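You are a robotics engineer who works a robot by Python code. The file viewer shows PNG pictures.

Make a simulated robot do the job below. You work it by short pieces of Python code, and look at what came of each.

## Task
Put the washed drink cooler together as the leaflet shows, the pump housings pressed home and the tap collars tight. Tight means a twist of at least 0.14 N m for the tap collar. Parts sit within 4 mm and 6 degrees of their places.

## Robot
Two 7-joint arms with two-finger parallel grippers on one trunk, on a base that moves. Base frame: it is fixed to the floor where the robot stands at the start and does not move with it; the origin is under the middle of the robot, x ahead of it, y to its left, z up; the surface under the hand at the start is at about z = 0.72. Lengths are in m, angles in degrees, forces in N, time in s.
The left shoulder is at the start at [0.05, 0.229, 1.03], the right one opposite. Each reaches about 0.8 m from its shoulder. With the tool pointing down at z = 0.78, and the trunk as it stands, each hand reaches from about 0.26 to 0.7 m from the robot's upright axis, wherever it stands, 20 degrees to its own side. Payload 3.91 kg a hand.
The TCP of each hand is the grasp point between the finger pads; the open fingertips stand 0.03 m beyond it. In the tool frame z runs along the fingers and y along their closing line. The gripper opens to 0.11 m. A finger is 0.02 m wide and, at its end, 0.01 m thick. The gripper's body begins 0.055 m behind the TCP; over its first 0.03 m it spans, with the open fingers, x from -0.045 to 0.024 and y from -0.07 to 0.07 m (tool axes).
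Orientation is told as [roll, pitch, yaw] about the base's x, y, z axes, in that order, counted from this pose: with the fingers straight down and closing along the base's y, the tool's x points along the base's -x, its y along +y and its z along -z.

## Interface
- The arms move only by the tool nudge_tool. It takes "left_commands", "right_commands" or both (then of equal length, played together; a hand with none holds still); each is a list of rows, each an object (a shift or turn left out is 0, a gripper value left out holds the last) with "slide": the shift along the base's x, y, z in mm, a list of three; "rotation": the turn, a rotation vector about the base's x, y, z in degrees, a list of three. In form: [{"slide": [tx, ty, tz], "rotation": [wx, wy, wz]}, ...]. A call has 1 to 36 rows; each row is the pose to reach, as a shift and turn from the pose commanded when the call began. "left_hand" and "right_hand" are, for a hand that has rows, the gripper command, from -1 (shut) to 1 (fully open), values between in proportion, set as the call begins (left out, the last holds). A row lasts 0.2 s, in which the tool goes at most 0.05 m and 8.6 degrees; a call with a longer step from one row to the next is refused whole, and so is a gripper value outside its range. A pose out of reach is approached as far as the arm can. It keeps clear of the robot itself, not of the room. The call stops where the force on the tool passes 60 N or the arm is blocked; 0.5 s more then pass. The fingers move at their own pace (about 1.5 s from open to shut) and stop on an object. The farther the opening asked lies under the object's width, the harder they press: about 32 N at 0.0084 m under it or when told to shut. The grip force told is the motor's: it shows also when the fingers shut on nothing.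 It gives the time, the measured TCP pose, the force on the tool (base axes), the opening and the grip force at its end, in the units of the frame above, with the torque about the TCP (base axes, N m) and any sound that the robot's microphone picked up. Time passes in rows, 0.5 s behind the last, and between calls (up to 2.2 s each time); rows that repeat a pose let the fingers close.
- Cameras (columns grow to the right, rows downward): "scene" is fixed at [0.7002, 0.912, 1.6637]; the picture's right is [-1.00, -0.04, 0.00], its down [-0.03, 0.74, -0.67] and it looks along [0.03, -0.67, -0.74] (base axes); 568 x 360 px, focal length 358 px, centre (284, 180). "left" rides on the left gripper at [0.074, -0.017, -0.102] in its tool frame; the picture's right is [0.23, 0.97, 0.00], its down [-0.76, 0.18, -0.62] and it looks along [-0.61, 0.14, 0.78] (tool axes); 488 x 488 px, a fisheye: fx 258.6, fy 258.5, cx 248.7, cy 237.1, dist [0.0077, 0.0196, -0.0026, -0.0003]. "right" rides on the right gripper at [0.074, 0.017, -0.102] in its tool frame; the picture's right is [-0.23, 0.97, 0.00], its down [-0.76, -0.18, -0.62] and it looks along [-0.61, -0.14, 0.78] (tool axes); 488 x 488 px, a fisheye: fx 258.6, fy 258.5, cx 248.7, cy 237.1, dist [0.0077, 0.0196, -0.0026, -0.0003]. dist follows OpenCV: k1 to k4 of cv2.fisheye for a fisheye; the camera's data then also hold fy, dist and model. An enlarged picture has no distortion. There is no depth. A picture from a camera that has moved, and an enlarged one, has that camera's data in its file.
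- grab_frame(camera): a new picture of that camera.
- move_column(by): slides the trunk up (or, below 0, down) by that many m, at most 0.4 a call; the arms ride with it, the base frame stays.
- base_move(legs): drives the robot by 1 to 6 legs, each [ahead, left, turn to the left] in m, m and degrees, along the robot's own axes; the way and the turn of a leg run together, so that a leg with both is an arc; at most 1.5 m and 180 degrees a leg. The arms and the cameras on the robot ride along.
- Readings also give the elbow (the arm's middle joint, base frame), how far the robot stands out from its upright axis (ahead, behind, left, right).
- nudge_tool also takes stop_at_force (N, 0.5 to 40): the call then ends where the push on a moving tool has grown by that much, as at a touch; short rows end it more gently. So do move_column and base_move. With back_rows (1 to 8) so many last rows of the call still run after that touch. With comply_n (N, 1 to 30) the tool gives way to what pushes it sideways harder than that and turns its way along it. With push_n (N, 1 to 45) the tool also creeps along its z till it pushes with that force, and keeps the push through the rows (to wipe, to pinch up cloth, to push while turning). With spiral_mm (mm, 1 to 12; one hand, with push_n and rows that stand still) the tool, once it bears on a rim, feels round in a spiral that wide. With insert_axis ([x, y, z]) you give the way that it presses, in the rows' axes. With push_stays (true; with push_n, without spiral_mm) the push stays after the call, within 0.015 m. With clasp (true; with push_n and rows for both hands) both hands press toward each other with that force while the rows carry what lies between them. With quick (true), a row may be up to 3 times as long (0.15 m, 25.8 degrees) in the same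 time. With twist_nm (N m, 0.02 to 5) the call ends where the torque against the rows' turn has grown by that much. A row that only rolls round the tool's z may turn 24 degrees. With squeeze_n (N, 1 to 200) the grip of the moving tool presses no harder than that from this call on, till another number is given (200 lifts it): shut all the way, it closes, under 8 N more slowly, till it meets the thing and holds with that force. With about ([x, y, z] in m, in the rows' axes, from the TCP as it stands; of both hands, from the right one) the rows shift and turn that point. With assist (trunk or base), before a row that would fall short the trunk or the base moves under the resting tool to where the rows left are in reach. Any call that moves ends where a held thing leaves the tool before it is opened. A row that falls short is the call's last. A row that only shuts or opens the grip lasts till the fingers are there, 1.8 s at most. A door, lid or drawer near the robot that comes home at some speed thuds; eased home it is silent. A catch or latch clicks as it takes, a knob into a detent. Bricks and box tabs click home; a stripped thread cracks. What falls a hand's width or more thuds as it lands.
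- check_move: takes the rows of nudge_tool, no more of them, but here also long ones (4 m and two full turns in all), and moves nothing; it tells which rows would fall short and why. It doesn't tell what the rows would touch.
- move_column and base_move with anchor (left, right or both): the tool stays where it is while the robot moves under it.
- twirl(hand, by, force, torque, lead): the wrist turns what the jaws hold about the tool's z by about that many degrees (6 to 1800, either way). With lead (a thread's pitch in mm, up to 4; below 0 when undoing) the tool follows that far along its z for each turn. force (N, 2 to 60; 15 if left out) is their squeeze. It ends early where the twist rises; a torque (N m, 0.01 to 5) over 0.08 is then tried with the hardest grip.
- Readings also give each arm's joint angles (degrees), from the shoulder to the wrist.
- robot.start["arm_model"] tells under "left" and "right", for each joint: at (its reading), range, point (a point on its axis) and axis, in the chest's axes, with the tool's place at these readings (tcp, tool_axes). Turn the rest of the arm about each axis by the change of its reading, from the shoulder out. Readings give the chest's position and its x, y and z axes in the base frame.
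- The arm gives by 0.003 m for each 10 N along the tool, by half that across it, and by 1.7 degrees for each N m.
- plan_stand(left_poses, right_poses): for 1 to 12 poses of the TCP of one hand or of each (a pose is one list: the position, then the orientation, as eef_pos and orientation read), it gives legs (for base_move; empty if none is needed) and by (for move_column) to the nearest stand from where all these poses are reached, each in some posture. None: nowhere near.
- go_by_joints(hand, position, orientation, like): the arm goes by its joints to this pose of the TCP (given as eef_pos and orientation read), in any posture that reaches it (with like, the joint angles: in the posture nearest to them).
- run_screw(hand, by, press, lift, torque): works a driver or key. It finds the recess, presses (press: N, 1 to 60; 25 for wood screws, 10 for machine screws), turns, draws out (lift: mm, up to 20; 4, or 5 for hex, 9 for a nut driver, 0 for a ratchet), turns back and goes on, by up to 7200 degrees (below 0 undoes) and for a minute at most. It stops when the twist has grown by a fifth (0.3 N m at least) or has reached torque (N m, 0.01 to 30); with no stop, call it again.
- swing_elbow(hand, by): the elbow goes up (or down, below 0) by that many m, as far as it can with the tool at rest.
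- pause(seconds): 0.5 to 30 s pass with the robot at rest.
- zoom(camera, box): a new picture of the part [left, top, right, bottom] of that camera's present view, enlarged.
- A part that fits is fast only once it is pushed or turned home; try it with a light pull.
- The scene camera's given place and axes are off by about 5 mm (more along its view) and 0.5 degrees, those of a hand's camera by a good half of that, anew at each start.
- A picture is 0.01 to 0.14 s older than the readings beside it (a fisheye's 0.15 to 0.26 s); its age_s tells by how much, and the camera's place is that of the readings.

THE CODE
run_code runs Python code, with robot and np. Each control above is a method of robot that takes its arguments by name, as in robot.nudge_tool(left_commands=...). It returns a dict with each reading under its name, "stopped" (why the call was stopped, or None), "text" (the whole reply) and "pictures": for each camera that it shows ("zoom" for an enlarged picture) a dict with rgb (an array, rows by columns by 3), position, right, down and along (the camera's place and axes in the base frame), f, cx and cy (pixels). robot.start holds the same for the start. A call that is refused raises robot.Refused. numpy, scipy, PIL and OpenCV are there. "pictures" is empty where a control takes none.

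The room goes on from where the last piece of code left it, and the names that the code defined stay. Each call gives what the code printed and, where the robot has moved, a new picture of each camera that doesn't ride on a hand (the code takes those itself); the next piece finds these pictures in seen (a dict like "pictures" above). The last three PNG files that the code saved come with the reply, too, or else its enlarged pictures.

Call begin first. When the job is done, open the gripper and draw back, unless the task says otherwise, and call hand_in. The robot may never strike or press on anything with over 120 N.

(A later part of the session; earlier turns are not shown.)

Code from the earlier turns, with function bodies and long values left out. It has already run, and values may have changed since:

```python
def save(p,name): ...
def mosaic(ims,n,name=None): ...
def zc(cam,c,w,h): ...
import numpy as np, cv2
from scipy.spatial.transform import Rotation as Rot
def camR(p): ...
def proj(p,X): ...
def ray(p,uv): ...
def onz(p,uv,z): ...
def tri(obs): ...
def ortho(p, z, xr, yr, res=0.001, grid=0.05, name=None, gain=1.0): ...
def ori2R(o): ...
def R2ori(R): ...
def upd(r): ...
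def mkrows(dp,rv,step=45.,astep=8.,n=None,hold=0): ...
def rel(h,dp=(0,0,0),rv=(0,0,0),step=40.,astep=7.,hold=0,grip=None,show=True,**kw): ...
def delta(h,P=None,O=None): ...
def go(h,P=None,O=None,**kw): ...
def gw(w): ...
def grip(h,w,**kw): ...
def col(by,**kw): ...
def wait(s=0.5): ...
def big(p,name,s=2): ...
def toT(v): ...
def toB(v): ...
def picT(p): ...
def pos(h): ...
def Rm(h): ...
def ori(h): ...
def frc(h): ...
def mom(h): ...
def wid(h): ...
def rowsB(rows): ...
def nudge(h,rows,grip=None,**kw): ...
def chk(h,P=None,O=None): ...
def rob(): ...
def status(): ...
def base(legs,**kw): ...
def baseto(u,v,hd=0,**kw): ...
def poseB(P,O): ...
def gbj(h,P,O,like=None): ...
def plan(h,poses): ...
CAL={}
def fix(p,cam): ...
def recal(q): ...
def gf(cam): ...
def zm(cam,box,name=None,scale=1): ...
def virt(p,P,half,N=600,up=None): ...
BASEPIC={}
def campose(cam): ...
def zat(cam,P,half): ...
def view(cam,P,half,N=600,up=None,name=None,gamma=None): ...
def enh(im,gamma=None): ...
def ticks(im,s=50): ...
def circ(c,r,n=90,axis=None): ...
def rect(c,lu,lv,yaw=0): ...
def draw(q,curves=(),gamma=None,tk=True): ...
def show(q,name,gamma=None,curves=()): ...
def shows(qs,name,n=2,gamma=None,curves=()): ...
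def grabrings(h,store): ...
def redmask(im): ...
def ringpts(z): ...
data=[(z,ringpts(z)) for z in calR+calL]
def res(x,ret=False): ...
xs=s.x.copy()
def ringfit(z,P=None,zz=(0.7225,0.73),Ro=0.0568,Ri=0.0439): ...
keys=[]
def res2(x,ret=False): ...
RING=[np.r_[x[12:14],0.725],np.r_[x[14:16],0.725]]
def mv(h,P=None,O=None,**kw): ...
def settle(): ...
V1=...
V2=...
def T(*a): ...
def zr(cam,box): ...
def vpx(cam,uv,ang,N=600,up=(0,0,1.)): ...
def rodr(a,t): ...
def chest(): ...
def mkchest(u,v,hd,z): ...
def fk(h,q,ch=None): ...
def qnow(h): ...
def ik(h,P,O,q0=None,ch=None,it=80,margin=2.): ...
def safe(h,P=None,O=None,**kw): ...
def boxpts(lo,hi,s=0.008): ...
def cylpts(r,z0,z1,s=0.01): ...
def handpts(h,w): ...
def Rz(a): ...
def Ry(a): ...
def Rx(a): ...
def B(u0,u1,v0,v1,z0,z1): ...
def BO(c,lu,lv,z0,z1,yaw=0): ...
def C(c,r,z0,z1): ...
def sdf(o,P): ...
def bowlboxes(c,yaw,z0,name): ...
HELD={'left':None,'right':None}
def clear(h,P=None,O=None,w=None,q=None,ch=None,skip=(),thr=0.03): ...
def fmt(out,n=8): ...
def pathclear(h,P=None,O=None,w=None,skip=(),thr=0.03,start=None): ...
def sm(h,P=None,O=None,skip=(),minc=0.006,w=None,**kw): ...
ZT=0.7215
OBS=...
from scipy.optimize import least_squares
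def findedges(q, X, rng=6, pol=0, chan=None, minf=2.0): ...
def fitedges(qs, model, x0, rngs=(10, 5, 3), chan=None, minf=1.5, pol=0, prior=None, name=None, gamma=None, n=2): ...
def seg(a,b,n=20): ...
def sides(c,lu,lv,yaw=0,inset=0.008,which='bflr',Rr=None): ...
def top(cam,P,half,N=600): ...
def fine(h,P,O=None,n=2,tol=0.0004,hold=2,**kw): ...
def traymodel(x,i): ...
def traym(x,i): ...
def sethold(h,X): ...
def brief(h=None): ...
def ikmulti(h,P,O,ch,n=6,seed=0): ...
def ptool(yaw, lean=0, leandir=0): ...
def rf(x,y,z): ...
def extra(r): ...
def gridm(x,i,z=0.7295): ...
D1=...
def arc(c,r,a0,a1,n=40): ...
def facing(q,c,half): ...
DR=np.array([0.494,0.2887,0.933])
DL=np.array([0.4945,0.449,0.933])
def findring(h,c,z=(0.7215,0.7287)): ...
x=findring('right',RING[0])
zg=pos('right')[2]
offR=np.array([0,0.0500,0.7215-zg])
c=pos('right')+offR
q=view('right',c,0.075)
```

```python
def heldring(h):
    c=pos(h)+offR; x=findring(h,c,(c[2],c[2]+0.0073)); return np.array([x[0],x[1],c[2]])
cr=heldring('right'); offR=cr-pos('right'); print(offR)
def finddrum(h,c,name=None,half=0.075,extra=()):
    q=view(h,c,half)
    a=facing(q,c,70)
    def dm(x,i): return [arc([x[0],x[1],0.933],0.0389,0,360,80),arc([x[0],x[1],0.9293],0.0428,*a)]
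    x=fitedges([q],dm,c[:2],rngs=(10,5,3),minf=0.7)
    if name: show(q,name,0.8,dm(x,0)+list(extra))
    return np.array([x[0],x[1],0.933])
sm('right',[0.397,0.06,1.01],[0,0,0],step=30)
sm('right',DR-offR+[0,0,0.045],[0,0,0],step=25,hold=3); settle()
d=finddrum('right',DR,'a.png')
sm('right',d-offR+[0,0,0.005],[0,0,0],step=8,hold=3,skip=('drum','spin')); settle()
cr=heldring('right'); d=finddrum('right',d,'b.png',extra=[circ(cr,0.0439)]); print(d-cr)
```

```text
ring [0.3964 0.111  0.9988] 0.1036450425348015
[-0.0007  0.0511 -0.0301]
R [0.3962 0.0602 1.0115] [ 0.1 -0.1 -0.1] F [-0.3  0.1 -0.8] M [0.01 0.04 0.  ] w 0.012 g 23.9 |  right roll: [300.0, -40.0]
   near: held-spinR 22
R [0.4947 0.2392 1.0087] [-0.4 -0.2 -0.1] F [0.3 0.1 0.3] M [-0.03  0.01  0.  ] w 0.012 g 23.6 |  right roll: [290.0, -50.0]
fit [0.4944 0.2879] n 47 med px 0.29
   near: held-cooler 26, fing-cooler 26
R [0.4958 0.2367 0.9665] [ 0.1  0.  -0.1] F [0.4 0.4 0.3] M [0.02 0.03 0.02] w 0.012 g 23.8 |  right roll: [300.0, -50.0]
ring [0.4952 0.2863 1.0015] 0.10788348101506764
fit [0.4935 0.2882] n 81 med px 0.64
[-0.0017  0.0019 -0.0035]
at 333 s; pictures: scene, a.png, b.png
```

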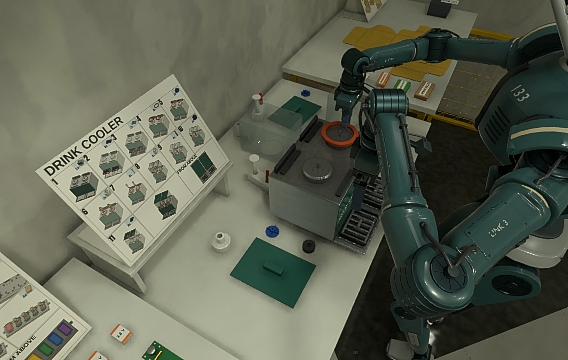

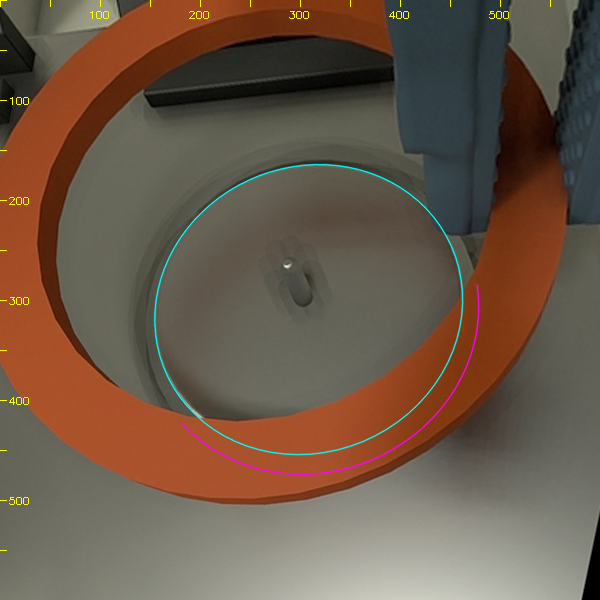

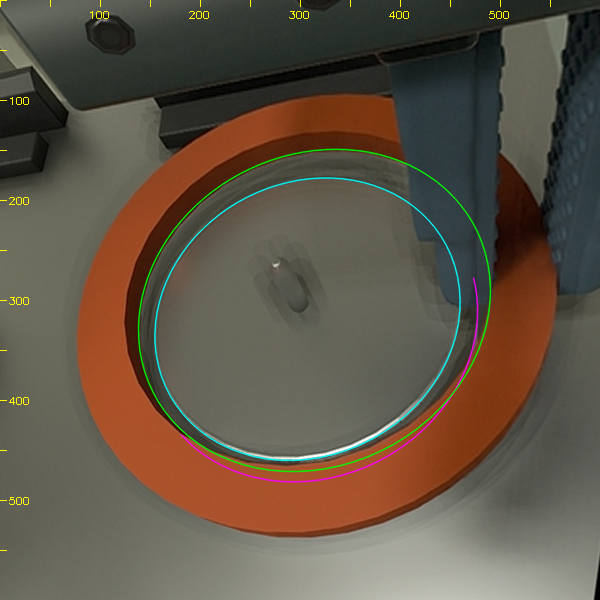

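```python
rel('right',[-1.3,1.5,0],hold=2)
rel('right',[0,0,-8],step=1.5,stop_at_force=3); settle()
cr=heldring('right'); d=finddrum('right',d,'b.png',extra=[circ(cr,0.0439)]); print(d-cr); brief('right')
```

```text
R [0.4949 0.237  0.9662] [ 0.1  0.  -0.1] F [ 1.1  0.9 -0.7] M [0.05 0.02 0.01] w 0.012 g 24.1 |  right roll: [300.0, -50.0]
R [0.4948 0.2377 0.9621] [ 0.2  0.  -0.2] F [-0.3 -0.1  1.1] M [ 0.01 -0.03 -0.01] w 0.012 g 24.3 | STOP stopped in row 6 (right hand): touch right roll: [300.0, -50.0]
ring [0.4936 0.2879 0.9905] 0.10335491292331675
fit [0.494  0.2882] n 55 med px 0.72
[0.0004 0.0003 0.001 ]
R [0.4948 0.2377 0.9621] [ 0.2  0.  -0.2] F [1.2 0.  0.7] M [ 0.01 -0.02 -0.01] w 0.012 g 23.4 |
at 336 s; pictures: scene, b.png
```

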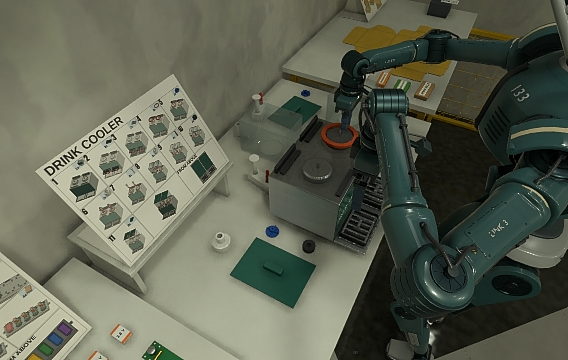

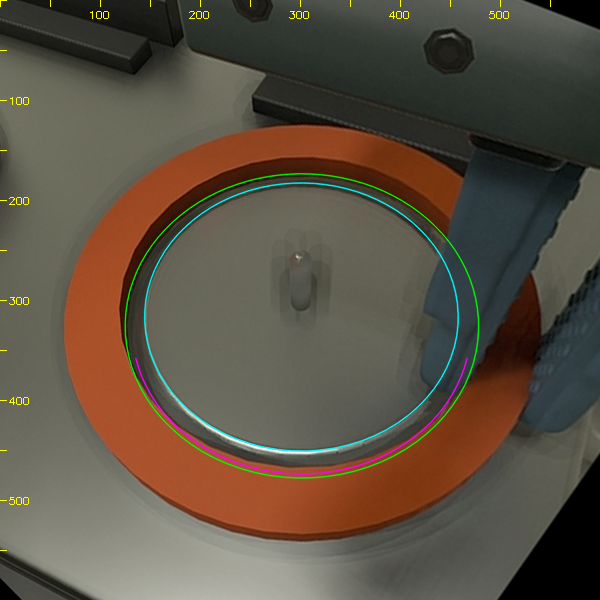

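```python
rel('right',[0,0,0.8],hold=1)
grip('right',0.024,squeeze_n=200); HELD['right']=None
rel('right',[0,0,50],step=15,hold=2); settle()
c=np.array([d[0],d[1],0.912])
q=view('right',c+[0,0,0.01],0.075); show(q,'a.png',0.8,[circ(c+[0,0,0.0073],0.0568),circ(c,0.0568)])
q=view('scene',c+[0,0,0.01],0.09); show(q,'b.png',0.8)
```

```text
R [0.4948 0.2378 0.9623] [ 0.1  0.  -0.1] F [-0.4 -0.5 -0.1] M [0.   0.02 0.01] w 0.012 g 23.9 |  right roll: [300.0, -50.0]
R [0.4948 0.2378 0.9625] [ 0.2  0.1 -0.2] F [-0.2  0.1 -0.6] M [-0.03  0.01 -0.03] w 0.0238 g 0.0 |  right roll: [300.0, -50.0]
R [0.4943 0.237  1.0117] [ 0.2  0.  -0.1] F [-1.1 -0.1  0.6] M [-0.04  0.03  0.01] w 0.0238 g 0.0 |  right roll: [290.0, -50.0]
at 339 s; pictures: scene, a.png, b.png
```

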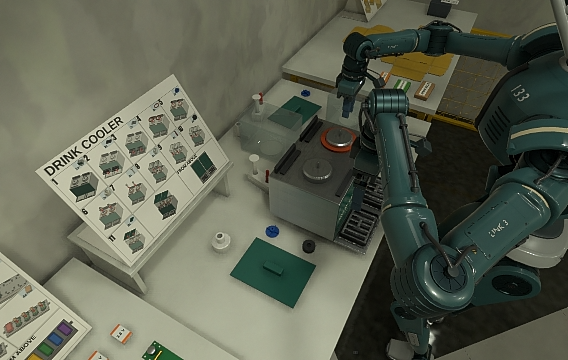

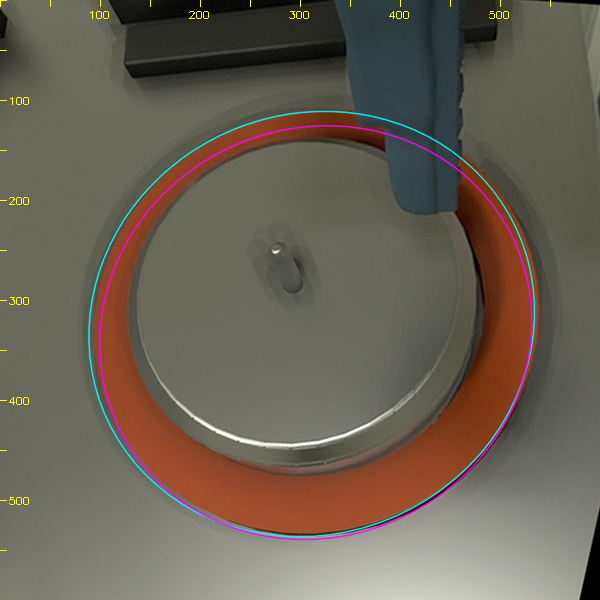

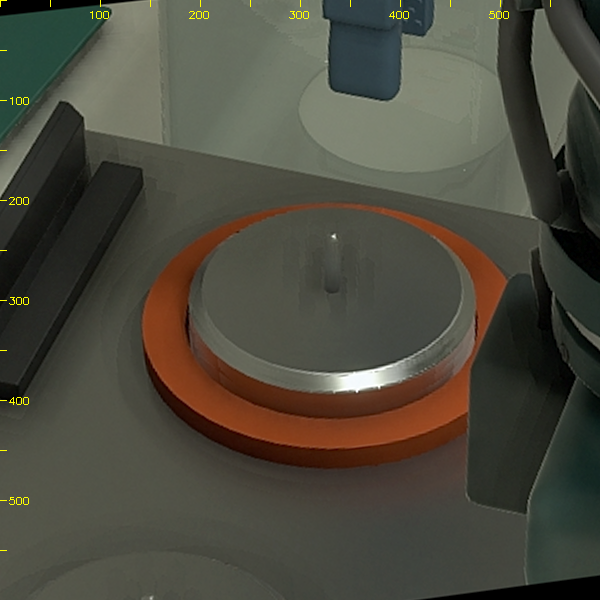

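```python
OBS['ringR']=C(DR,0.057,0.912,0.92)
sm('left',[0.28,0.72,1.10],[0,0,0])
sm('right',[0.394,-0.144,0.98],[0,0,0],grip=gw(0.03))
sm('right',[0.394,-0.144,0.785],[0,0,0],step=25,hold=3); settle()
x=findring('right',RING[1])
mv('right',[x[0],x[1]-0.0501,0.760],[0,0,0],step=8,hold=2)
rel('right',[0,0,-12],step=1.5,stop_at_force=3)
assert pos('right')[2]<0.7535
rel('right',[0,0,1.2],hold=1)
grip('right',0,squeeze_n=25); zg=pos('right')[2]; OBS.pop('ring1')
offR=np.array([0,0.0508,-0.030])
sethold('right',pos('right')+offR+cylpts(0.057,0,0.0073))
rel('right',[0,0,50],step=10,hold=2); settle()
cr=heldring('right'); offR=cr-pos('right'); print(offR)
sm('right',[0.394,-0.10,1.02],[0,0,0],step=30)
sm('right',DL-offR+[0,0,0.048],[0,0,0],step=30,hold=3); settle()
d=finddrum('right',DL,'a.png')
sm('right',d-offR+[0,0,0.005],[0,0,0],step=8,hold=3,skip=('drum','spin')); settle()
cr=heldring('right'); d=finddrum('right',d,'b.png',extra=[circ(cr,0.0439)]); print(d-cr)
```

```text
L [0.2787 0.7212 1.1013] [-0.1 -0.1 -0.1] F [0.5 0.9 0.6] M [-0.03  0.01 -0.02] w 0.1097 g 0.0 |  left roll: [200.0, -140.0]
R [ 0.3944 -0.1431  0.9802] [ 0.1  0.1 -0.1] F [-0.8  0.6  0. ] M [ 0.   -0.01 -0.02] w 0.0297 g 0.0 |  right roll: [330.0, 0.0]
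   near: fing-ring1 26
R [ 0.3943 -0.1449  0.7852] [-0.3  0.   0.3] F [-0.1 -0.7 -0.7] M [-0.03  0.01 -0.03] w 0.0297 g 0.1 |  right roll: [340.0, 0.0]
ring [ 0.3923 -0.0939  0.9946] 0.07051418592898817
R [ 0.3907 -0.1439  0.7599] [0.1 0.2 0. ] F [-1.6 -0.8  0.1] M [-0.    0.01  0.02] w 0.0297 g 0.1 |  right roll: [340.0, 0.0]
R [ 0.3919 -0.1437  0.7509] [0.1 0.2 0. ] F [-1.5 -0.4 -0.1] M [0.01 0.   0.02] w 0.0297 g 0.1 | STOP stopped in row 8 (right hand): touch right roll: [340.0, 0.0]
R [ 0.3923 -0.1432  0.7513] [0.1 0.2 0. ] F [ 0.8 -0.6 -0.7] M [-0.02 -0.01  0.  ] w 0.0297 g 0.0 |  right roll: [340.0, 0.0]
R [ 0.3917 -0.1441  0.7514] [0.1 0.2 0. ] F [-0.7 -0.9 -0.4] M [ 0.   -0.03  0.01] w 0.0131 g 21.5 |  right roll: [340.0, 0.0]
R [ 0.3917 -0.1434  0.801 ] [0.1 0.2 0. ] F [ 1.   0.4 -1. ] M [-0.05 -0.02 -0.02] w 0.0131 g 21.8 |  right roll: [340.0, 0.0]
ring [ 0.3921 -0.0924  0.9987] 0.06368097148363311
[ 0.0004  0.051  -0.03  ]
R [ 0.3942 -0.1006  1.0209] [-0.   0.1  0. ] F [-1.4  0.2 -0.1] M [ 0.02  0.03 -0.02] w 0.0125 g 21.5 |  right roll: [320.0, -10.0]
   near: held-spinL 25, held-spinR 26, fing-spinR 26
R [0.4934 0.399  1.0095] [-0.  -0.4  0.1] F [-0.2  0.6 -1. ] M [-0.04 -0.02  0.01] w 0.013 g 21.3 |  right roll: [300.0, -50.0]
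fit [0.4944 0.4503] n 29 med px 0.58
   near: held-cooler 26, fing-cooler 26
R [0.4945 0.4002 0.9702] [-0.2  0.2  0. ] F [ 0.2 -0.1  0.4] M [-0.03 -0.   -0.01] w 0.013 g 21.9 |  right roll: [300.0, -50.0]
ring [0.4936 0.4503 0.9853] 0.1347550315520321
fit [0.4957 0.4497] n 60 med px 0.90
[ 0.0022 -0.0005 -0.0073]
at 362 s; pictures: scene, a.png, b.png
```

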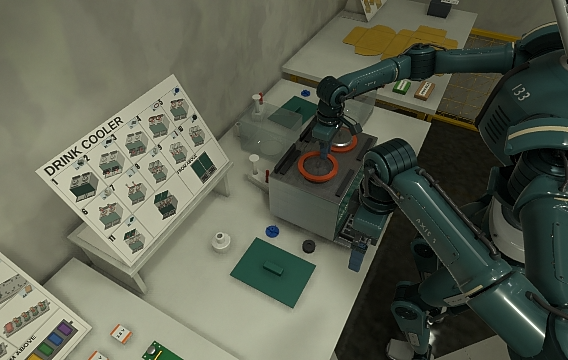

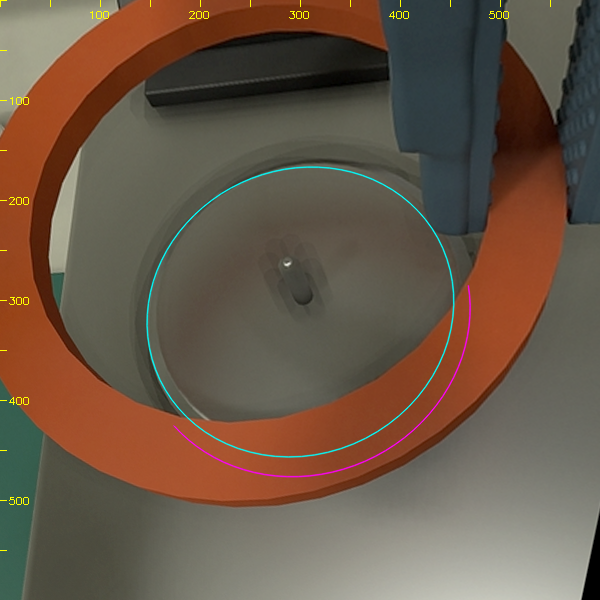

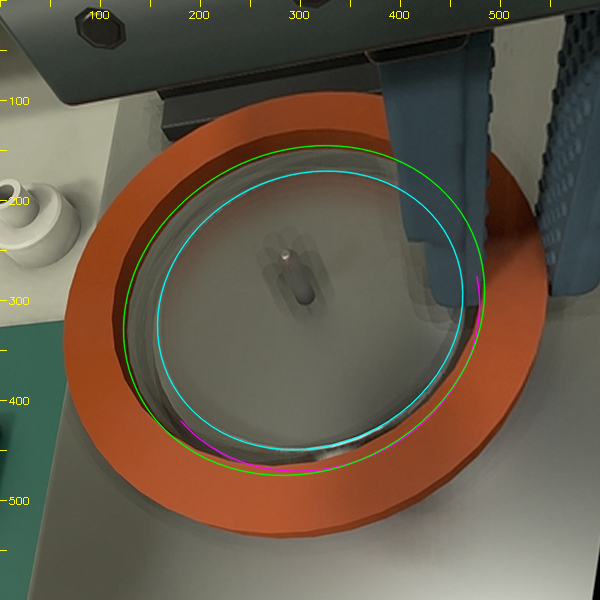

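```python
rel('right',[1.0,-0.3,-2],hold=2)
rel('right',[0,0,-9],step=1.5,stop_at_force=3); settle()
cr=heldring('right'); d=finddrum('right',d,'b.png',extra=[circ(cr,0.0439),d]); print(d-cr); brief('right')
```

```text
R [0.4943 0.3986 0.9674] [-0.2  0.2  0. ] F [-0.2  0.5 -1.1] M [-0.02  0.    0.  ] w 0.013 g 22.2 |  right roll: [300.0, -50.0]
R [0.4971 0.399  0.9624] [-0.2  0.2  0. ] F [ 0.7 -0.2  0.6] M [-0.03  0.02  0.01] w 0.013 g 21.9 | STOP stopped in row 5 (right hand): touch right roll: [300.0, -50.0]
ring [0.4956 0.4498 0.9924] 0.11868249672678313
fit [0.4961 0.4485] n 58 med px 0.91
[ 0.0004 -0.0013  0.0006]
R [0.4971 0.399  0.9624] [-0.2  0.2  0. ] F [-0.3  1.   0.6] M [-0.05 -0.    0.  ] w 0.013 g 22.2 |
at 365 s; pictures: scene, b.png
```

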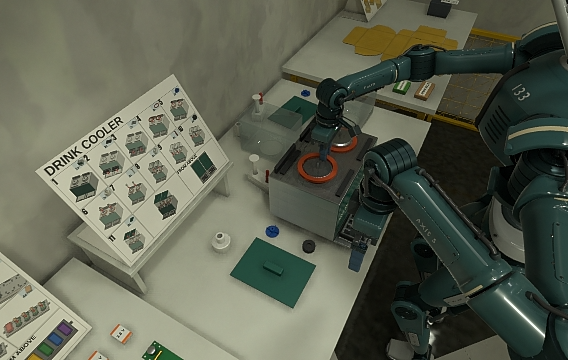

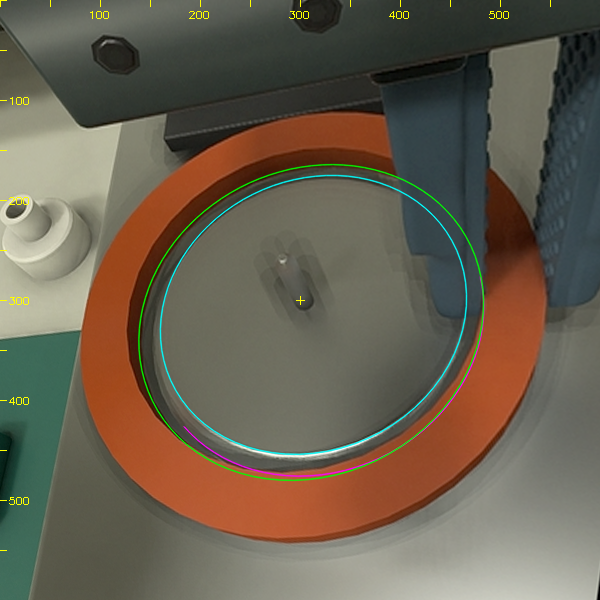

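```python
rel('right',[0,-0.8,0.8],hold=1)
grip('right',0.024,squeeze_n=200); HELD['right']=None
rel('right',[0,0,50],step=15,hold=2); settle()
c=np.array([d[0],d[1],0.912])
q=view('right',c+[0,0,0.01],0.075); show(q,'a.png',0.8,[circ(c+[0,0,0.0073],0.0568),circ(c,0.0568)])
q=view('scene',[0.494,0.37,0.92],0.16); show(q,'b.png',0.8); OBS['ringL']=C(DL,0.057,0.912,0.92)
```

```text
R [0.495  0.3981 0.964 ] [-0.2  0.2  0. ] F [-0.   1.2 -0.6] M [-0.05 -0.01 -0.01] w 0.013 g 21.4 |  right roll: [300.0, -50.0]
R [0.4955 0.399  0.9625] [-0.2  0.2  0. ] F [ 0.3 -0.7  0.4] M [-0.   -0.01 -0.02] w 0.0237 g 0.1 |  right roll: [300.0, -50.0]
R [0.4953 0.3976 1.0127] [-0.2  0.2  0. ] F [ 0.3 -0.7  0.5] M [ 0.01 -0.02  0.  ] w 0.0237 g 0.0 |  right roll: [300.0, -50.0]
at 368 s; pictures: scene, a.png, b.png
```

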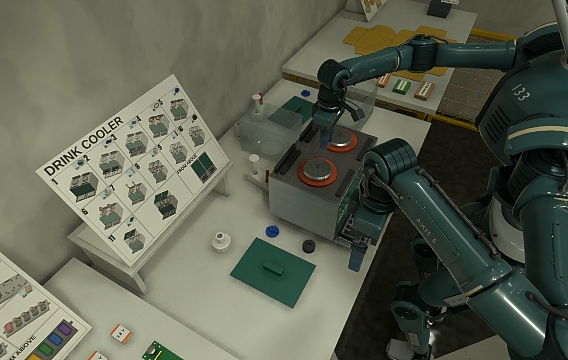

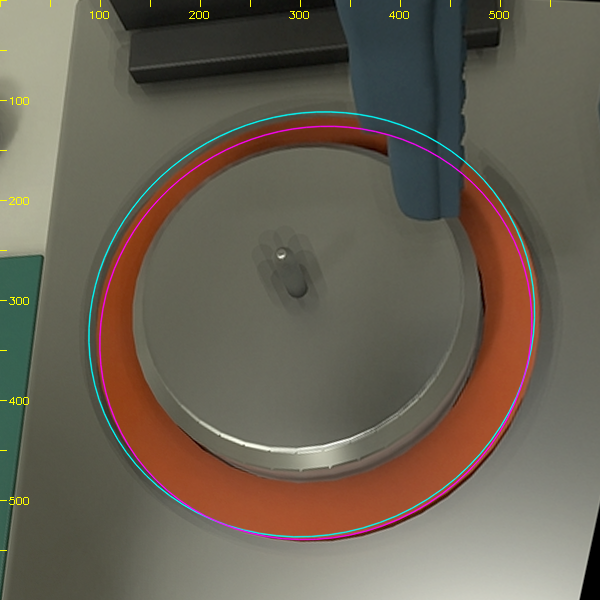

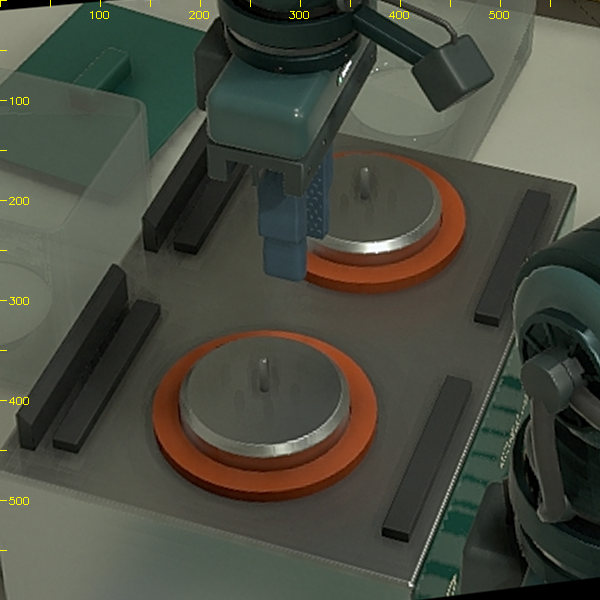

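```python
sm('right',rf(0.33,-0.28,1.10),[0,0,0])
sm('left',rf(0.40,0.27,1.08),[0,0,-20],grip=gw(0.06))
baseto(0.0,0.50,-35)
OI=ptool(-90,8,-90)
sm('left',[0.577,0.64,0.98],OI)
sm('left',[0.577,0.62,0.83],OI,step=20,hold=3); settle()
I1=view('left',[0.577,0.579,0.73],0.032)
sm('left',[0.577,0.69,0.84],ptool(-90,20,-90),step=20,hold=3); settle()
I2=view('left',[0.577,0.579,0.73],0.032)
shows([I1,I2],'a.png',gamma=0.7); status()
```

```text
R [0.3227 0.0425 1.1   ] [ 0.3  0.3 -0.1] F [-0.5 -0.   0. ] M [ 0.02  0.02 -0.01] w 0.0237 g 0.0 |  right roll: [290.0, -50.0]
L [0.393  0.5932 1.0788] [  0.    0.2 -20.1] F [-0.4 -0.1  0.1] M [ 0.   -0.01  0.  ] w 0.0602 g 0.0 |  left roll: [200.0, -130.0]
robot [  0.0015   0.5001 -34.8   ] None []
L [0.5762 0.6394 0.9789] [  0.2  -8.  -89.8] F [-0.2  0.  -0.7] M [-0.   -0.02 -0.01] w 0.0602 g 0.0 |  left roll: [130.0, -210.0]
L [0.5777 0.6204 0.8304] [ -0.2  -7.9 -90.3] F [ 0.7  0.4 -0.1] M [0.01 0.   0.01] w 0.0602 g 0.1 |  left roll: [130.0, -210.0]
L [0.5766 0.69   0.84  ] [  0.  -20.2 -89.7] F [-1.2 -0.8  0.1] M [ 0.    0.01 -0.01] w 0.0602 g 0.0 |  left roll: [100.0, -230.0]
L [0.5765 0.6899 0.84  ] [  0.  -20.2 -89.7] F [-0.8 -0.5 -0.2] M [ 0.   -0.01 -0.01] w 0.0602 g 0.0 |  
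R [0.1102 0.0824 1.0995] [  0.2   0.2 -35.2] F [ 0.4 -0.7  0.8] M [0.04 0.04 0.03] w 0.0237 g 0.0 |  
robot [  0.0015   0.5001 -34.8   ] chest z 1.2221 travel [-0.439, 0.064] t 382.8
left q [45.2, 86.4, -81.3, 89.8, 109.8, -43.2, -65.8] elbow [0.3777 0.894  1.1957]
right q [82.2, 72.1, -66.1, 130.3, -80.7, 104.0, -121.0] elbow [-0.1633 -0.0192  1.2149]
at 383 s; pictures: scene, a.png
```

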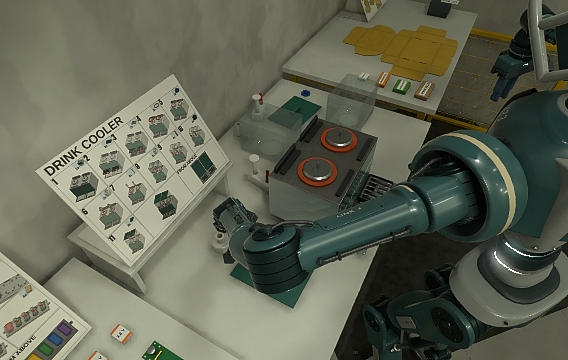

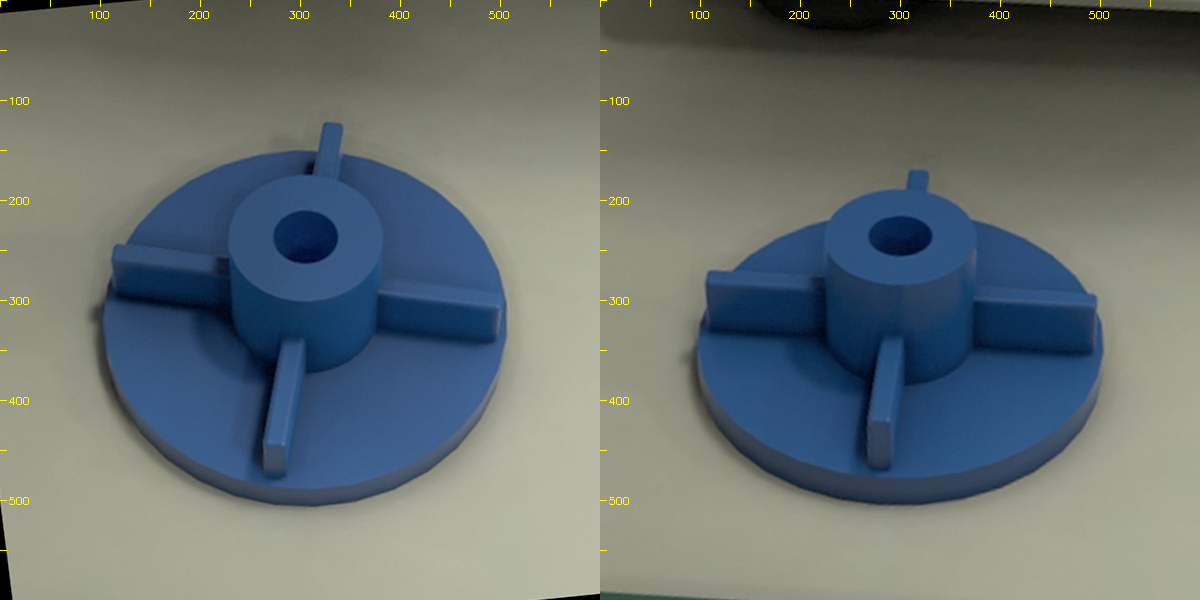

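```python
qs=[I1,I2]
def im_(x,i):
    c=x[:2]+ (x[7:9] if i==1 else 0); a=facing(qs[i],[c[0],c[1],0],65)
    return [arc([c[0],c[1],x[2]],x[3],0,360,60),arc([c[0],c[1],x[2]],x[4],0,360,40),arc([c[0],c[1],x[5]],x[6],0,360,80),arc([c[0],c[1],ZT],x[6],*a)]
c1=onz(I1,(305,237),0.7405); c2=onz(I2,(299,236),0.7405); print(c1,c2)
x=fitedges(qs,im_,[c1[0],c1[1],0.7405,0.008,0.0033,0.7255,0.0215,c2[0]-c1[0],c2[1]-c1[1]],rngs=(14,8,4,3),name='a.png',gamma=0.7,minf=0.5)
# vane height from the left vane's end in view 2
cc=np.r_[x[:2]+x[7:9],0]
for uv in [(106,272),(107,331),(495,296),(494,352)]:
    d=ray(I2,uv); o=I2['position']; print(o+d*(cc[1]-o[1])/d[1])
```

```text
[0.5766 0.5781 0.7405] [0.5769 0.5812 0.7405]
fit [0.5767 0.5773 0.7393 0.008  0.0034 0.7254 0.0219 0.0003 0.0023] n 409 med px 0.26
[0.5976 0.5796 0.7329]
[0.5979 0.5796 0.7246]
[0.5563 0.5796 0.7325]
[0.5561 0.5796 0.7247]
at 383 s; pictures: a.png
```

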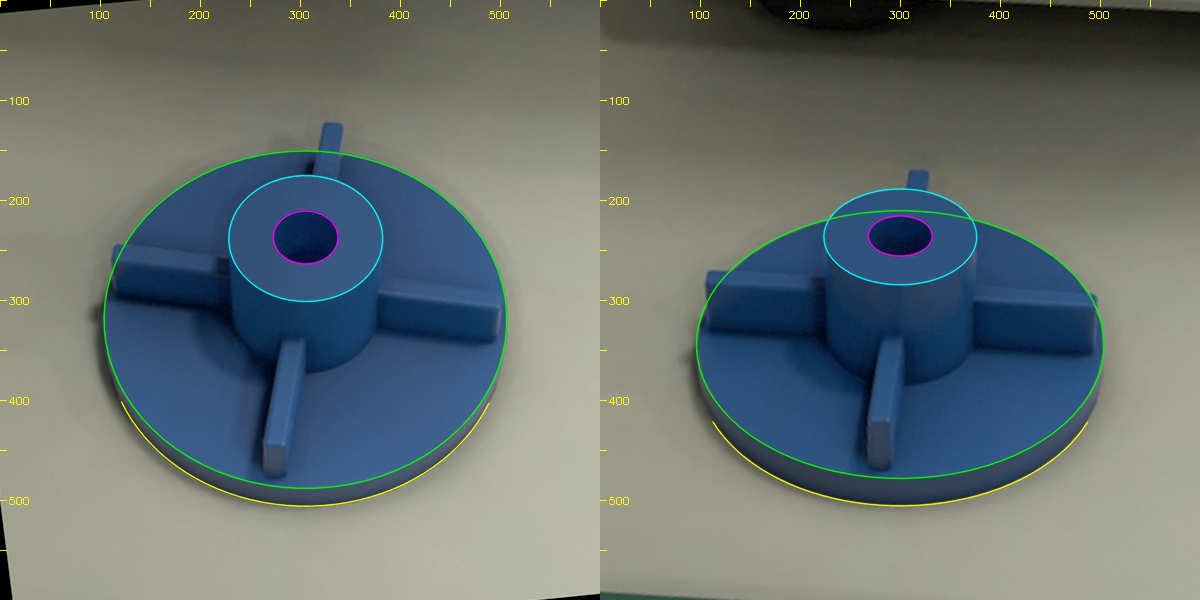

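```python
def bluefit(q,c,name=None,axis=None,extra=()):
    # c: guess of the centre of the impeller's underside
    a=facing(q,c,60)
    def m(x,i): return [arc(x+[0,0,0.0178],0.008,0,360,60),arc(x+[0,0,0.0178],0.0034,0,360,40),arc(x+[0,0,0.0039],0.0219,a[0]-10,a[1]+10,60),arc(x,0.0219,*a)]
    x=fitedges([q],m,c,rngs=(14,8,4,3),minf=0.5)
    if name: show(q,name,0.7,m(x,0)+list(extra))
    return x
sm('left',[0.5767,0.582,0.785],OI,step=15,hold=3,grip=gw(0.028),skip=('impL',)); settle()
q=view('left',[0.577,0.579,0.73],0.032); ci=bluefit(q,[0.5767,0.578,ZT],'a.png')
tip=pos('left')+0.0285*Rm('left')[:,2]; print(tip,ci)
e=(ci-tip)*1000
rel('left',[e[0],e[1],e[2]+17],step=6,hold=2)
rel('left',[0,0,-9],step=1.5,stop_at_force=3)
print(pos('left')+0.0285*Rm('left')[:,2])
settle(); q=view('left',[0.577,0.579,0.73],0.032); ci=bluefit(q,ci,'b.png')
```

```text
near: body-cooler 17
L [0.5779 0.5813 0.7862] [  0.   -7.9 -90.1] F [ 0.2 -0.1  0.9] M [ 0.01 -0.02  0.01] w 0.0282 g 0.0 |  left roll: [130.0, -200.0]
fit [0.5765 0.5776 0.7206] n 176 med px 0.43
[0.5778 0.5773 0.7579] [0.5765 0.5776 0.7206]
L [0.5762 0.5819 0.7645] [  0.   -7.9 -90.1] F [-0.4  0.2  0.3] M [ 0.03 -0.01  0.03] w 0.0282 g 0.1 |  left roll: [130.0, -210.0]
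L [0.5771 0.5824 0.7605] [  0.   -7.9 -90.1] F [-0.4  0.6  0.9] M [-0.02  0.02 -0.01] w 0.0282 g 0.2 | STOP stopped in row 6 (left hand): touch left roll: [130.0, -210.0]
[0.5771 0.5785 0.7323]
fit [0.5768 0.5781 0.7213] n 181 med px 0.48
at 389 s; pictures: scene, a.png, b.png
```

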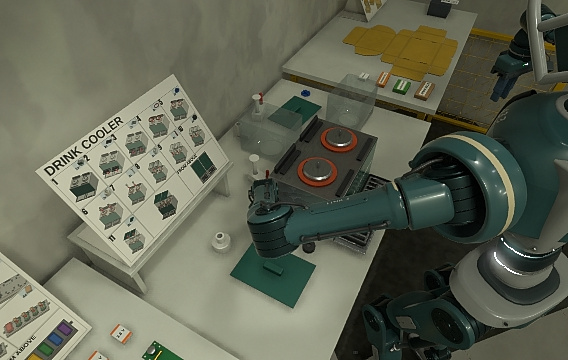

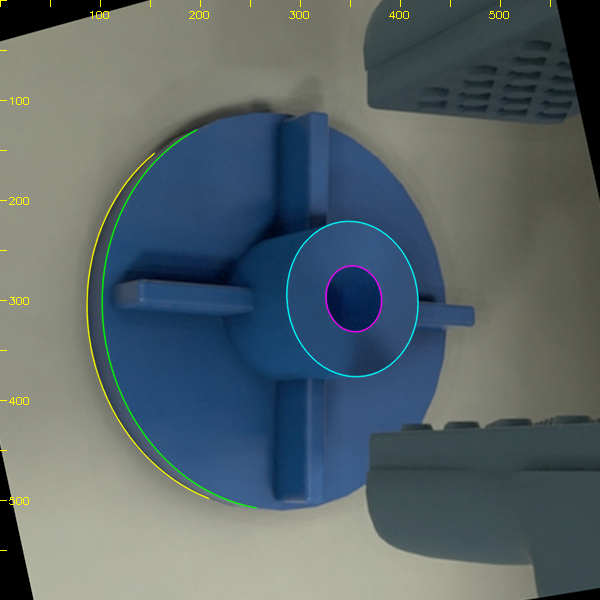

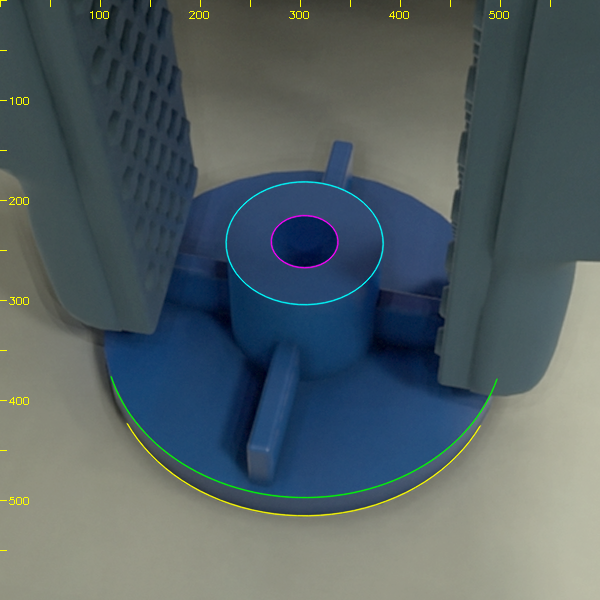

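```python
rel('left',[0,0,0.8],hold=1)
grip('left',0,squeeze_n=20); OBS.pop('impL')
offI=ci-pos('left'); sethold('left',ci+cylpts(0.022,0,0.018))
rel('left',[0,6,50],step=10,hold=2); settle()
q=view('left',pos('left')+offI+[0,0,0.008],0.032); c=bluefit(q,pos('left')+offI,'a.png'); offI=c-pos('left'); print(offI); locI=offI@Rm('left')
sm('left',[0.57,0.62,1.02],OI,step=30)
sm('left',DL-offI+[0,0,0.04],OI,step=25,hold=3); settle()
ci=pos('left')+Rm('left')@locI
d=finddrum('left',DL,'b.png',half=0.06,extra=[circ(ci,0.0219)]); print(d,ci)
```

```text
L [0.5755 0.5819 0.7617] [ -0.1  -7.9 -90.2] F [-0.2 -0.7  0.7] M [ 0.02  0.03 -0.02] w 0.0282 g 0.0 |  left roll: [130.0, -210.0]
L [0.5763 0.5825 0.7608] [ -0.1  -7.8 -90.1] F [0.5 0.6 1.1] M [ 0.01  0.02 -0.01] w 0.0152 g 19.0 |  left roll: [130.0, -210.0]
L [0.5759 0.5876 0.8117] [ -0.1  -7.8 -90.1] F [ 0.1 -0.3 -1.3] M [0.   0.   0.02] w 0.0152 g 19.0 |  left roll: [130.0, -200.0]
fit [0.5764 0.5834 0.7721] n 166 med px 0.27
[ 0.0005 -0.0041 -0.0398]
   near: body-cooler 24
L [0.5699 0.6198 1.0187] [ -0.1  -7.9 -90.2] F [ 0.4  0.3 -0.3] M [-0.03  0.01 -0.01] w 0.0152 g 19.4 |  left roll: [130.0, -200.0]
   near: held-spinL 17, fing-spinL 26
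L [0.4941 0.4558 1.0142] [  0.   -8.2 -89.7] F [-0.4 -0.8 -1.1] M [0.01 0.04 0.01] w 0.0152 g 18.4 |  left roll: [170.0, -170.0]
fit [0.4941 0.449 ] n 53 med px 0.80
[0.4941 0.449  0.933 ] [0.4946 0.4517 0.9745]
at 399 s; pictures: scene, a.png, b.png
```

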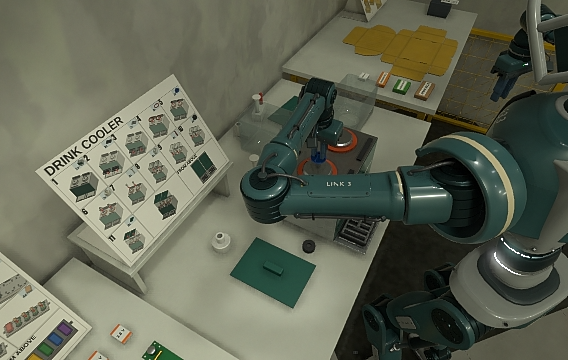

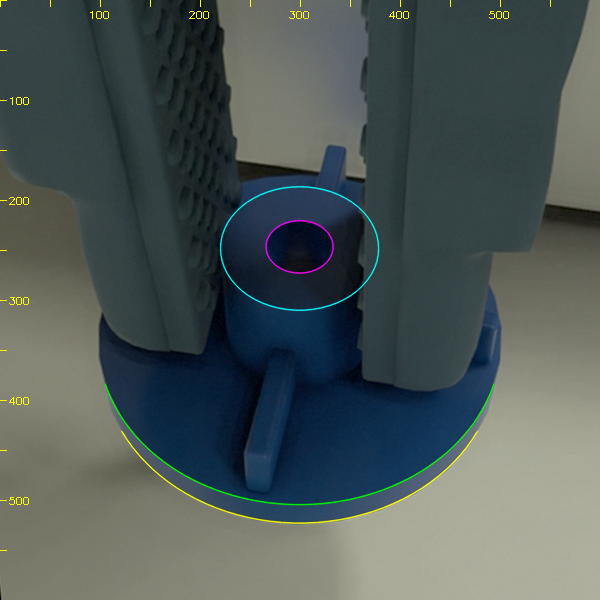

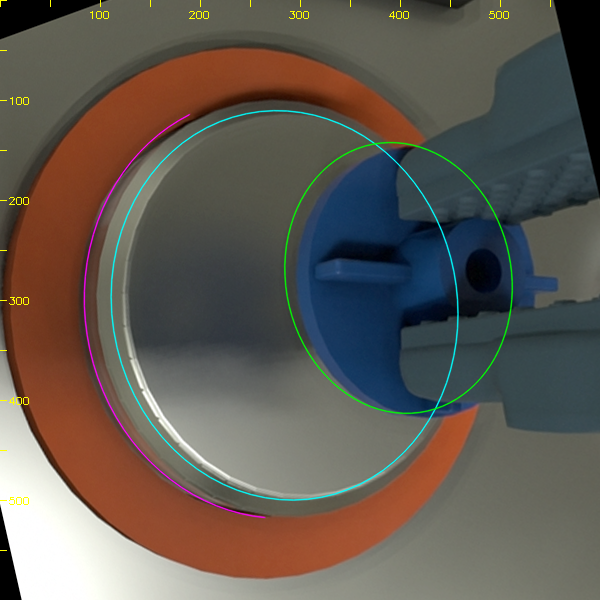

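```python
UPH=lambda h: -Rm(h)[:,0]
q1=view('left',ci+[0,0,0.008],0.032,up=np.array([0,0,1.])); c=bluefit(q1,ci,'a.png'); print((c-pos('left'))@Rm('left'),locI)
q2=view('left',DL,0.06,up=np.array([0,0,1.])); c2=bluefit(q2,c,'b.png',extra=[circ(DL,0.0389)]); print(c2-c)
for z in (q1['src'],q2['src']): print(z['f'],z['cx'],z['cy'],(z['position']-pos('left'))@Rm('left'),z['along']@Rm('left'))
print((q['src']['position']-q['src']['tcp'])@q['src']['Rt'],q['src']['along']@q['src']['Rt'])
```

```text
fit [0.4939 0.4487 0.9726] n 181 med px 0.25
[-0.0014 -0.0002  0.0422] [0.0013 0.0005 0.0399]
fit [0.4939 0.4487 0.9726] n 177 med px 0.25
[-0.  0.  0.]
1035.7 231.0 443.0 [ 0.0698 -0.0185 -0.1007] [-0.6075  0.1497  0.7802]
641.7 233.7 491.4 [ 0.0698 -0.0185 -0.1007] [-0.6075  0.1497  0.7802]
[ 0.0725 -0.017  -0.103 ] [-0.6071  0.1444  0.7813]
at 399 s; pictures: a.png, b.png
```

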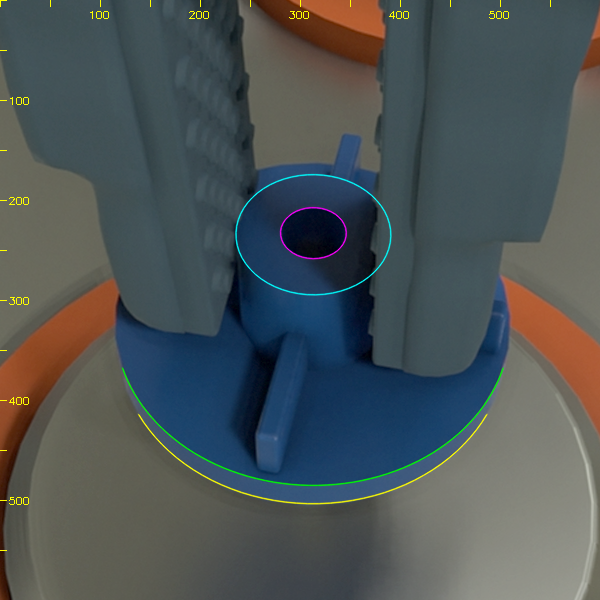

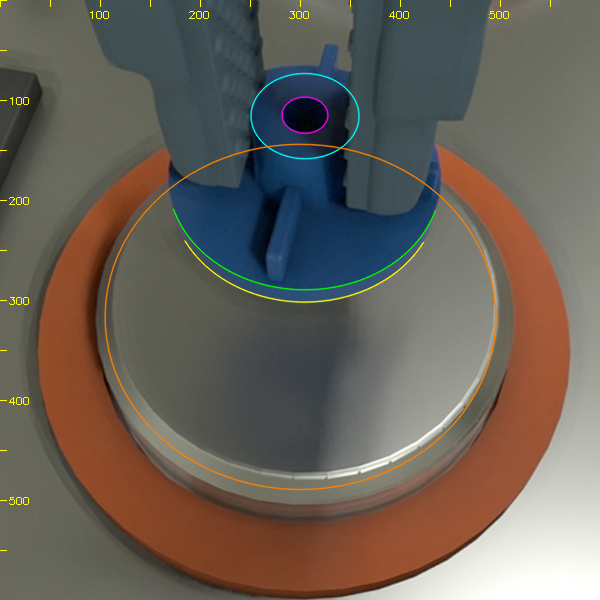

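```python
done=set()
for z,P in data:
    if z['k'] in done: continue
    done.add(z['k']); raw=z['raw']; Rc=np.array([raw[k] for k in ('right','down','along')])@z['Rt']
    if len([1 for _ in done])==1 or z['cam']!=last: Rref=Rc
    last=z['cam']
    print(z['cam'],np.round(((raw['position']-z['tcp'])@z['Rt'])*1000,1),np.round(Rot.from_matrix(Rc.T@Rref).as_rotvec(degrees=True),2))
NOM={'left':(np.array([0.074,-0.017,-0.102]),np.array([[0.227,0.974,0.0],[-0.762,0.178,-0.623],[-0.607,0.141,0.782]])),'right':(np.array([0.074,0.017,-0.102]),np.array([[-0.227,0.974,0.0],[-0.762,-0.178,-0.623],[-0.607,-0.141,0.782]]))}
for h in NOM: NOM[h]=(NOM[h][0],Rot.from_matrix(NOM[h][1]).as_matrix())
def viatcp(z,c):
    p0,Rc=NOM[z['cam']]; y=dict(z); Rn=Rot.from_rotvec(c[3:6]).as_matrix()@Rc@z['Rt'].T
    y['position']=z['tcp']+z['Rt']@(p0+c[:3]); y['right'],y['down'],y['along']=Rn; return y
def res3(x,mode):
    cs=x[12:16].reshape(2,2); z0,z1,Ro,Ri=x[16:20]; out=[]
    keep=dict(CAL)
    for z,P in data:
        c=x[:6] if z['cam']=='right' else x[6:12]
        if mode=='tcp': y=viatcp(z,c)
        else: CAL[z['cam']]=c; y=recal(dict(z))
        r=np.array([np.linalg.norm(onz(y,P[::3]+0.5,zz)[:,:2]-cs[z['ring']],axis=1) for zz in (z0,z1)]); outer=r.mean(0)>(Ro+Ri)/2
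        out.append(np.where(outer,r.min(0)-Ro,r.max(0)-Ri)*1000)
    CAL.update(keep)
    return np.concatenate(out+[x[[0,1,2,6,7,8]]/0.003,x[[3,4,5,9,10,11]]/0.006])
for mode in ('cam','tcp'):
    s3=least_squares(res3,np.r_[np.zeros(12),xs[12:20]],args=(mode,),x_scale=1e-3); print(mode,np.sqrt(np.mean(s3.fun**2)),s3.x*1000)
```

```text
right [ 71.7  18.6 -99.5] [-0. -0. -0.]
right [  71.9   17.6 -102.2] [-0.14  0.13 -0.11]
right [  71.8   18.8 -101.6] [-0.09  0.06 -0.23]
right [  73.1   18.2 -102.3] [-0.1   0.12 -0.15]
right [  74.    17.9 -102.2] [-0.06  0.1  -0.14]
right [  74.5   19.  -100.9] [ 0.09  0.03 -0.24]
right [  75.8   16.7 -101.6] [-0.04  0.03 -0.25]
right [  75.7   18.3 -102.6] [-0.1   0.14 -0.34]
right [  71.8   17.2 -101.6] [-0.17  0.14 -0.22]
right [  72.6   18.4 -102. ] [-0.    0.27 -0.15]
right [  74.1   18.9 -100.2] [-0.12  0.22 -0.17]
left [  74.6  -16.  -103.3] [-0.  0.  0.]
left [  73.8  -17.3 -101.6] [ 0.01 -0.03  0.07]
left [  74.5  -18.9 -103.6] [0.14 0.01 0.05]
left [  73.5  -17.1 -102.4] [0.1  0.06 0.07]
left [  75.   -16.7 -103.3] [-0.13 -0.17 -0.  ]
left [  74.4  -16.2 -102.3] [-0.06  0.04  0.12]
left [  73.8  -18.1 -102.5] [-0.04 -0.12  0.15]
left [  73.5  -16.5 -102.7] [ 0.03 -0.16 -0.09]
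left [  74.7  -18.5 -102.5] [-0.1  -0.02  0.1 ]
left [  74.6  -18.2 -102.6] [ 0.08 -0.04  0.09]
left [  72.9  -16.9 -102.4] [-0.01 -0.1  -0.1 ]
left [  73.5  -16.6 -102.5] [-0.02 -0.01 -0.08]
cam 0.6811651213756079 [  0.7222  -0.2641  -0.1236  -0.9153  -1.3316   5.5035  -2.2011  -0.1026   0.5678   2.1108  -8.7677   4.5358 395.3502 109.0125 393.829  -93.3182 721.8743
 729.052   56.7157  43.8509]
tcp 0.6955387601391843 [  2.1167   2.0713   1.7467   7.1083   3.2555   0.457   -2.1364  -2.111   -0.5162  -1.5109  -5.8775   0.9962 395.9826 108.075  393.4014 -94.8333 720.5221
 727.78    56.9037  44.0125]
at 399 s; pictures: none, as the robot has not moved
```

```python
for h in NOM:
    Ms=[np.array([z['raw'][k] for k in ('right','down','along')])@z['Rt'] for z,P in data if z['cam']==h]
    NOM[h]=(NOM[h][0],Rot.from_matrix(np.array(Ms)).mean().as_matrix())
def recal(q):
    c=CAL.get(q['cam'])
    if c is not None:
        Rc=np.array([q['raw'][k] for k in ('right','down','along')]); p=q['raw']['position']
        if 'tcp' in q:
            p0,Rn=NOM[q['cam']]; R2=Rn@q['Rt'].T; p2=q['tcp']+q['Rt']@p0
            if np.linalg.norm(p2-p)<0.012:
                Rc=Rot.from_matrix(np.array([Rc,R2])).mean().as_matrix(); p=(p+p2)/2
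            else: print('   (camera pose and TCP reading differ)')
        q['position']=p+Rc.T@c[:3]
        q['right'],q['down'],q['along']=Rot.from_rotvec(c[3:6]).as_matrix()@Rc
    return q
s3=least_squares(res3,np.r_[np.zeros(12),xs[12:20]],args=('cam',),x_scale=1e-3); print(np.sqrt(np.mean(s3.fun**2)),s3.x*1000)
s2=least_squares(res2,np.r_[s3.x,np.zeros(6*len(keys))],loss='soft_l1',f_scale=2,x_scale=1e-3,max_nfev=12); x=s2.x; print(x[:20]*1000)
CAL['right']=x[0:6].copy(); CAL['left']=x[6:12].copy(); BASEPIC.clear()
def drumfit(q,c,name=None,extra=(),zfree=True,rngs=(14,8,4,3),far=140):
    a0=np.mean(facing(q,c,0))
    def m(x,i):
        c_=x if zfree else np.r_[x,c[2]]
        return [arc(c_,0.0389,a0-75,a0+75,50),arc(c_-[0,0,0.0037],0.0428,a0-50,a0+50,30),arc(c_-[0,0,0.0037],0.0428,a0+75,a0+far,30),arc(c_-[0,0,0.0037],0.0428,a0-far,a0-75,30)]
    x=fitedges([q],m,c if zfree else c[:2],rngs=rngs,minf=0.7,chan=[0.2,0.3,0.5])
    if name: show(q,name,0.8,m(x,0)+list(extra))
    return x if zfree else np.r_[x,c[2]]
UPZ=np.array([0,0,1.])
q2=view('left',DL,0.06,up=UPZ,N=800); c2=bluefit(q2,c)
d0=onz(q2,(405,402),0.933)
d=drumfit(q2,d0,'a.png',extra=[c2*[1,1,0]+[0,0,0.933]]); print(d-c2)
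```

```text
0.5454052131139214 [  1.1212  -1.6552  -0.1534   2.9642   0.5934   2.983   -2.3712   0.7212   0.5817   0.1307  -7.0638   2.7889 395.6647 108.5438 393.6145 -94.075  721.1911
 728.4078  56.8078  43.9291]
[  0.3757  -2.1041   0.1286   3.4583  -0.8384   1.5925  -0.8874   0.5798   0.9598  -0.0883  -3.7573   3.9919 395.6363 108.6018 393.513  -94.1639 720.8223
 728.0961  56.8125  43.9474]
fit [0.4938 0.4502 0.9726] n 175 med px 0.27
fit [0.4938 0.4479 0.9321] n 124 med px 0.51
[ 0.     -0.0023 -0.0405]
at 399 s; pictures: a.png
```

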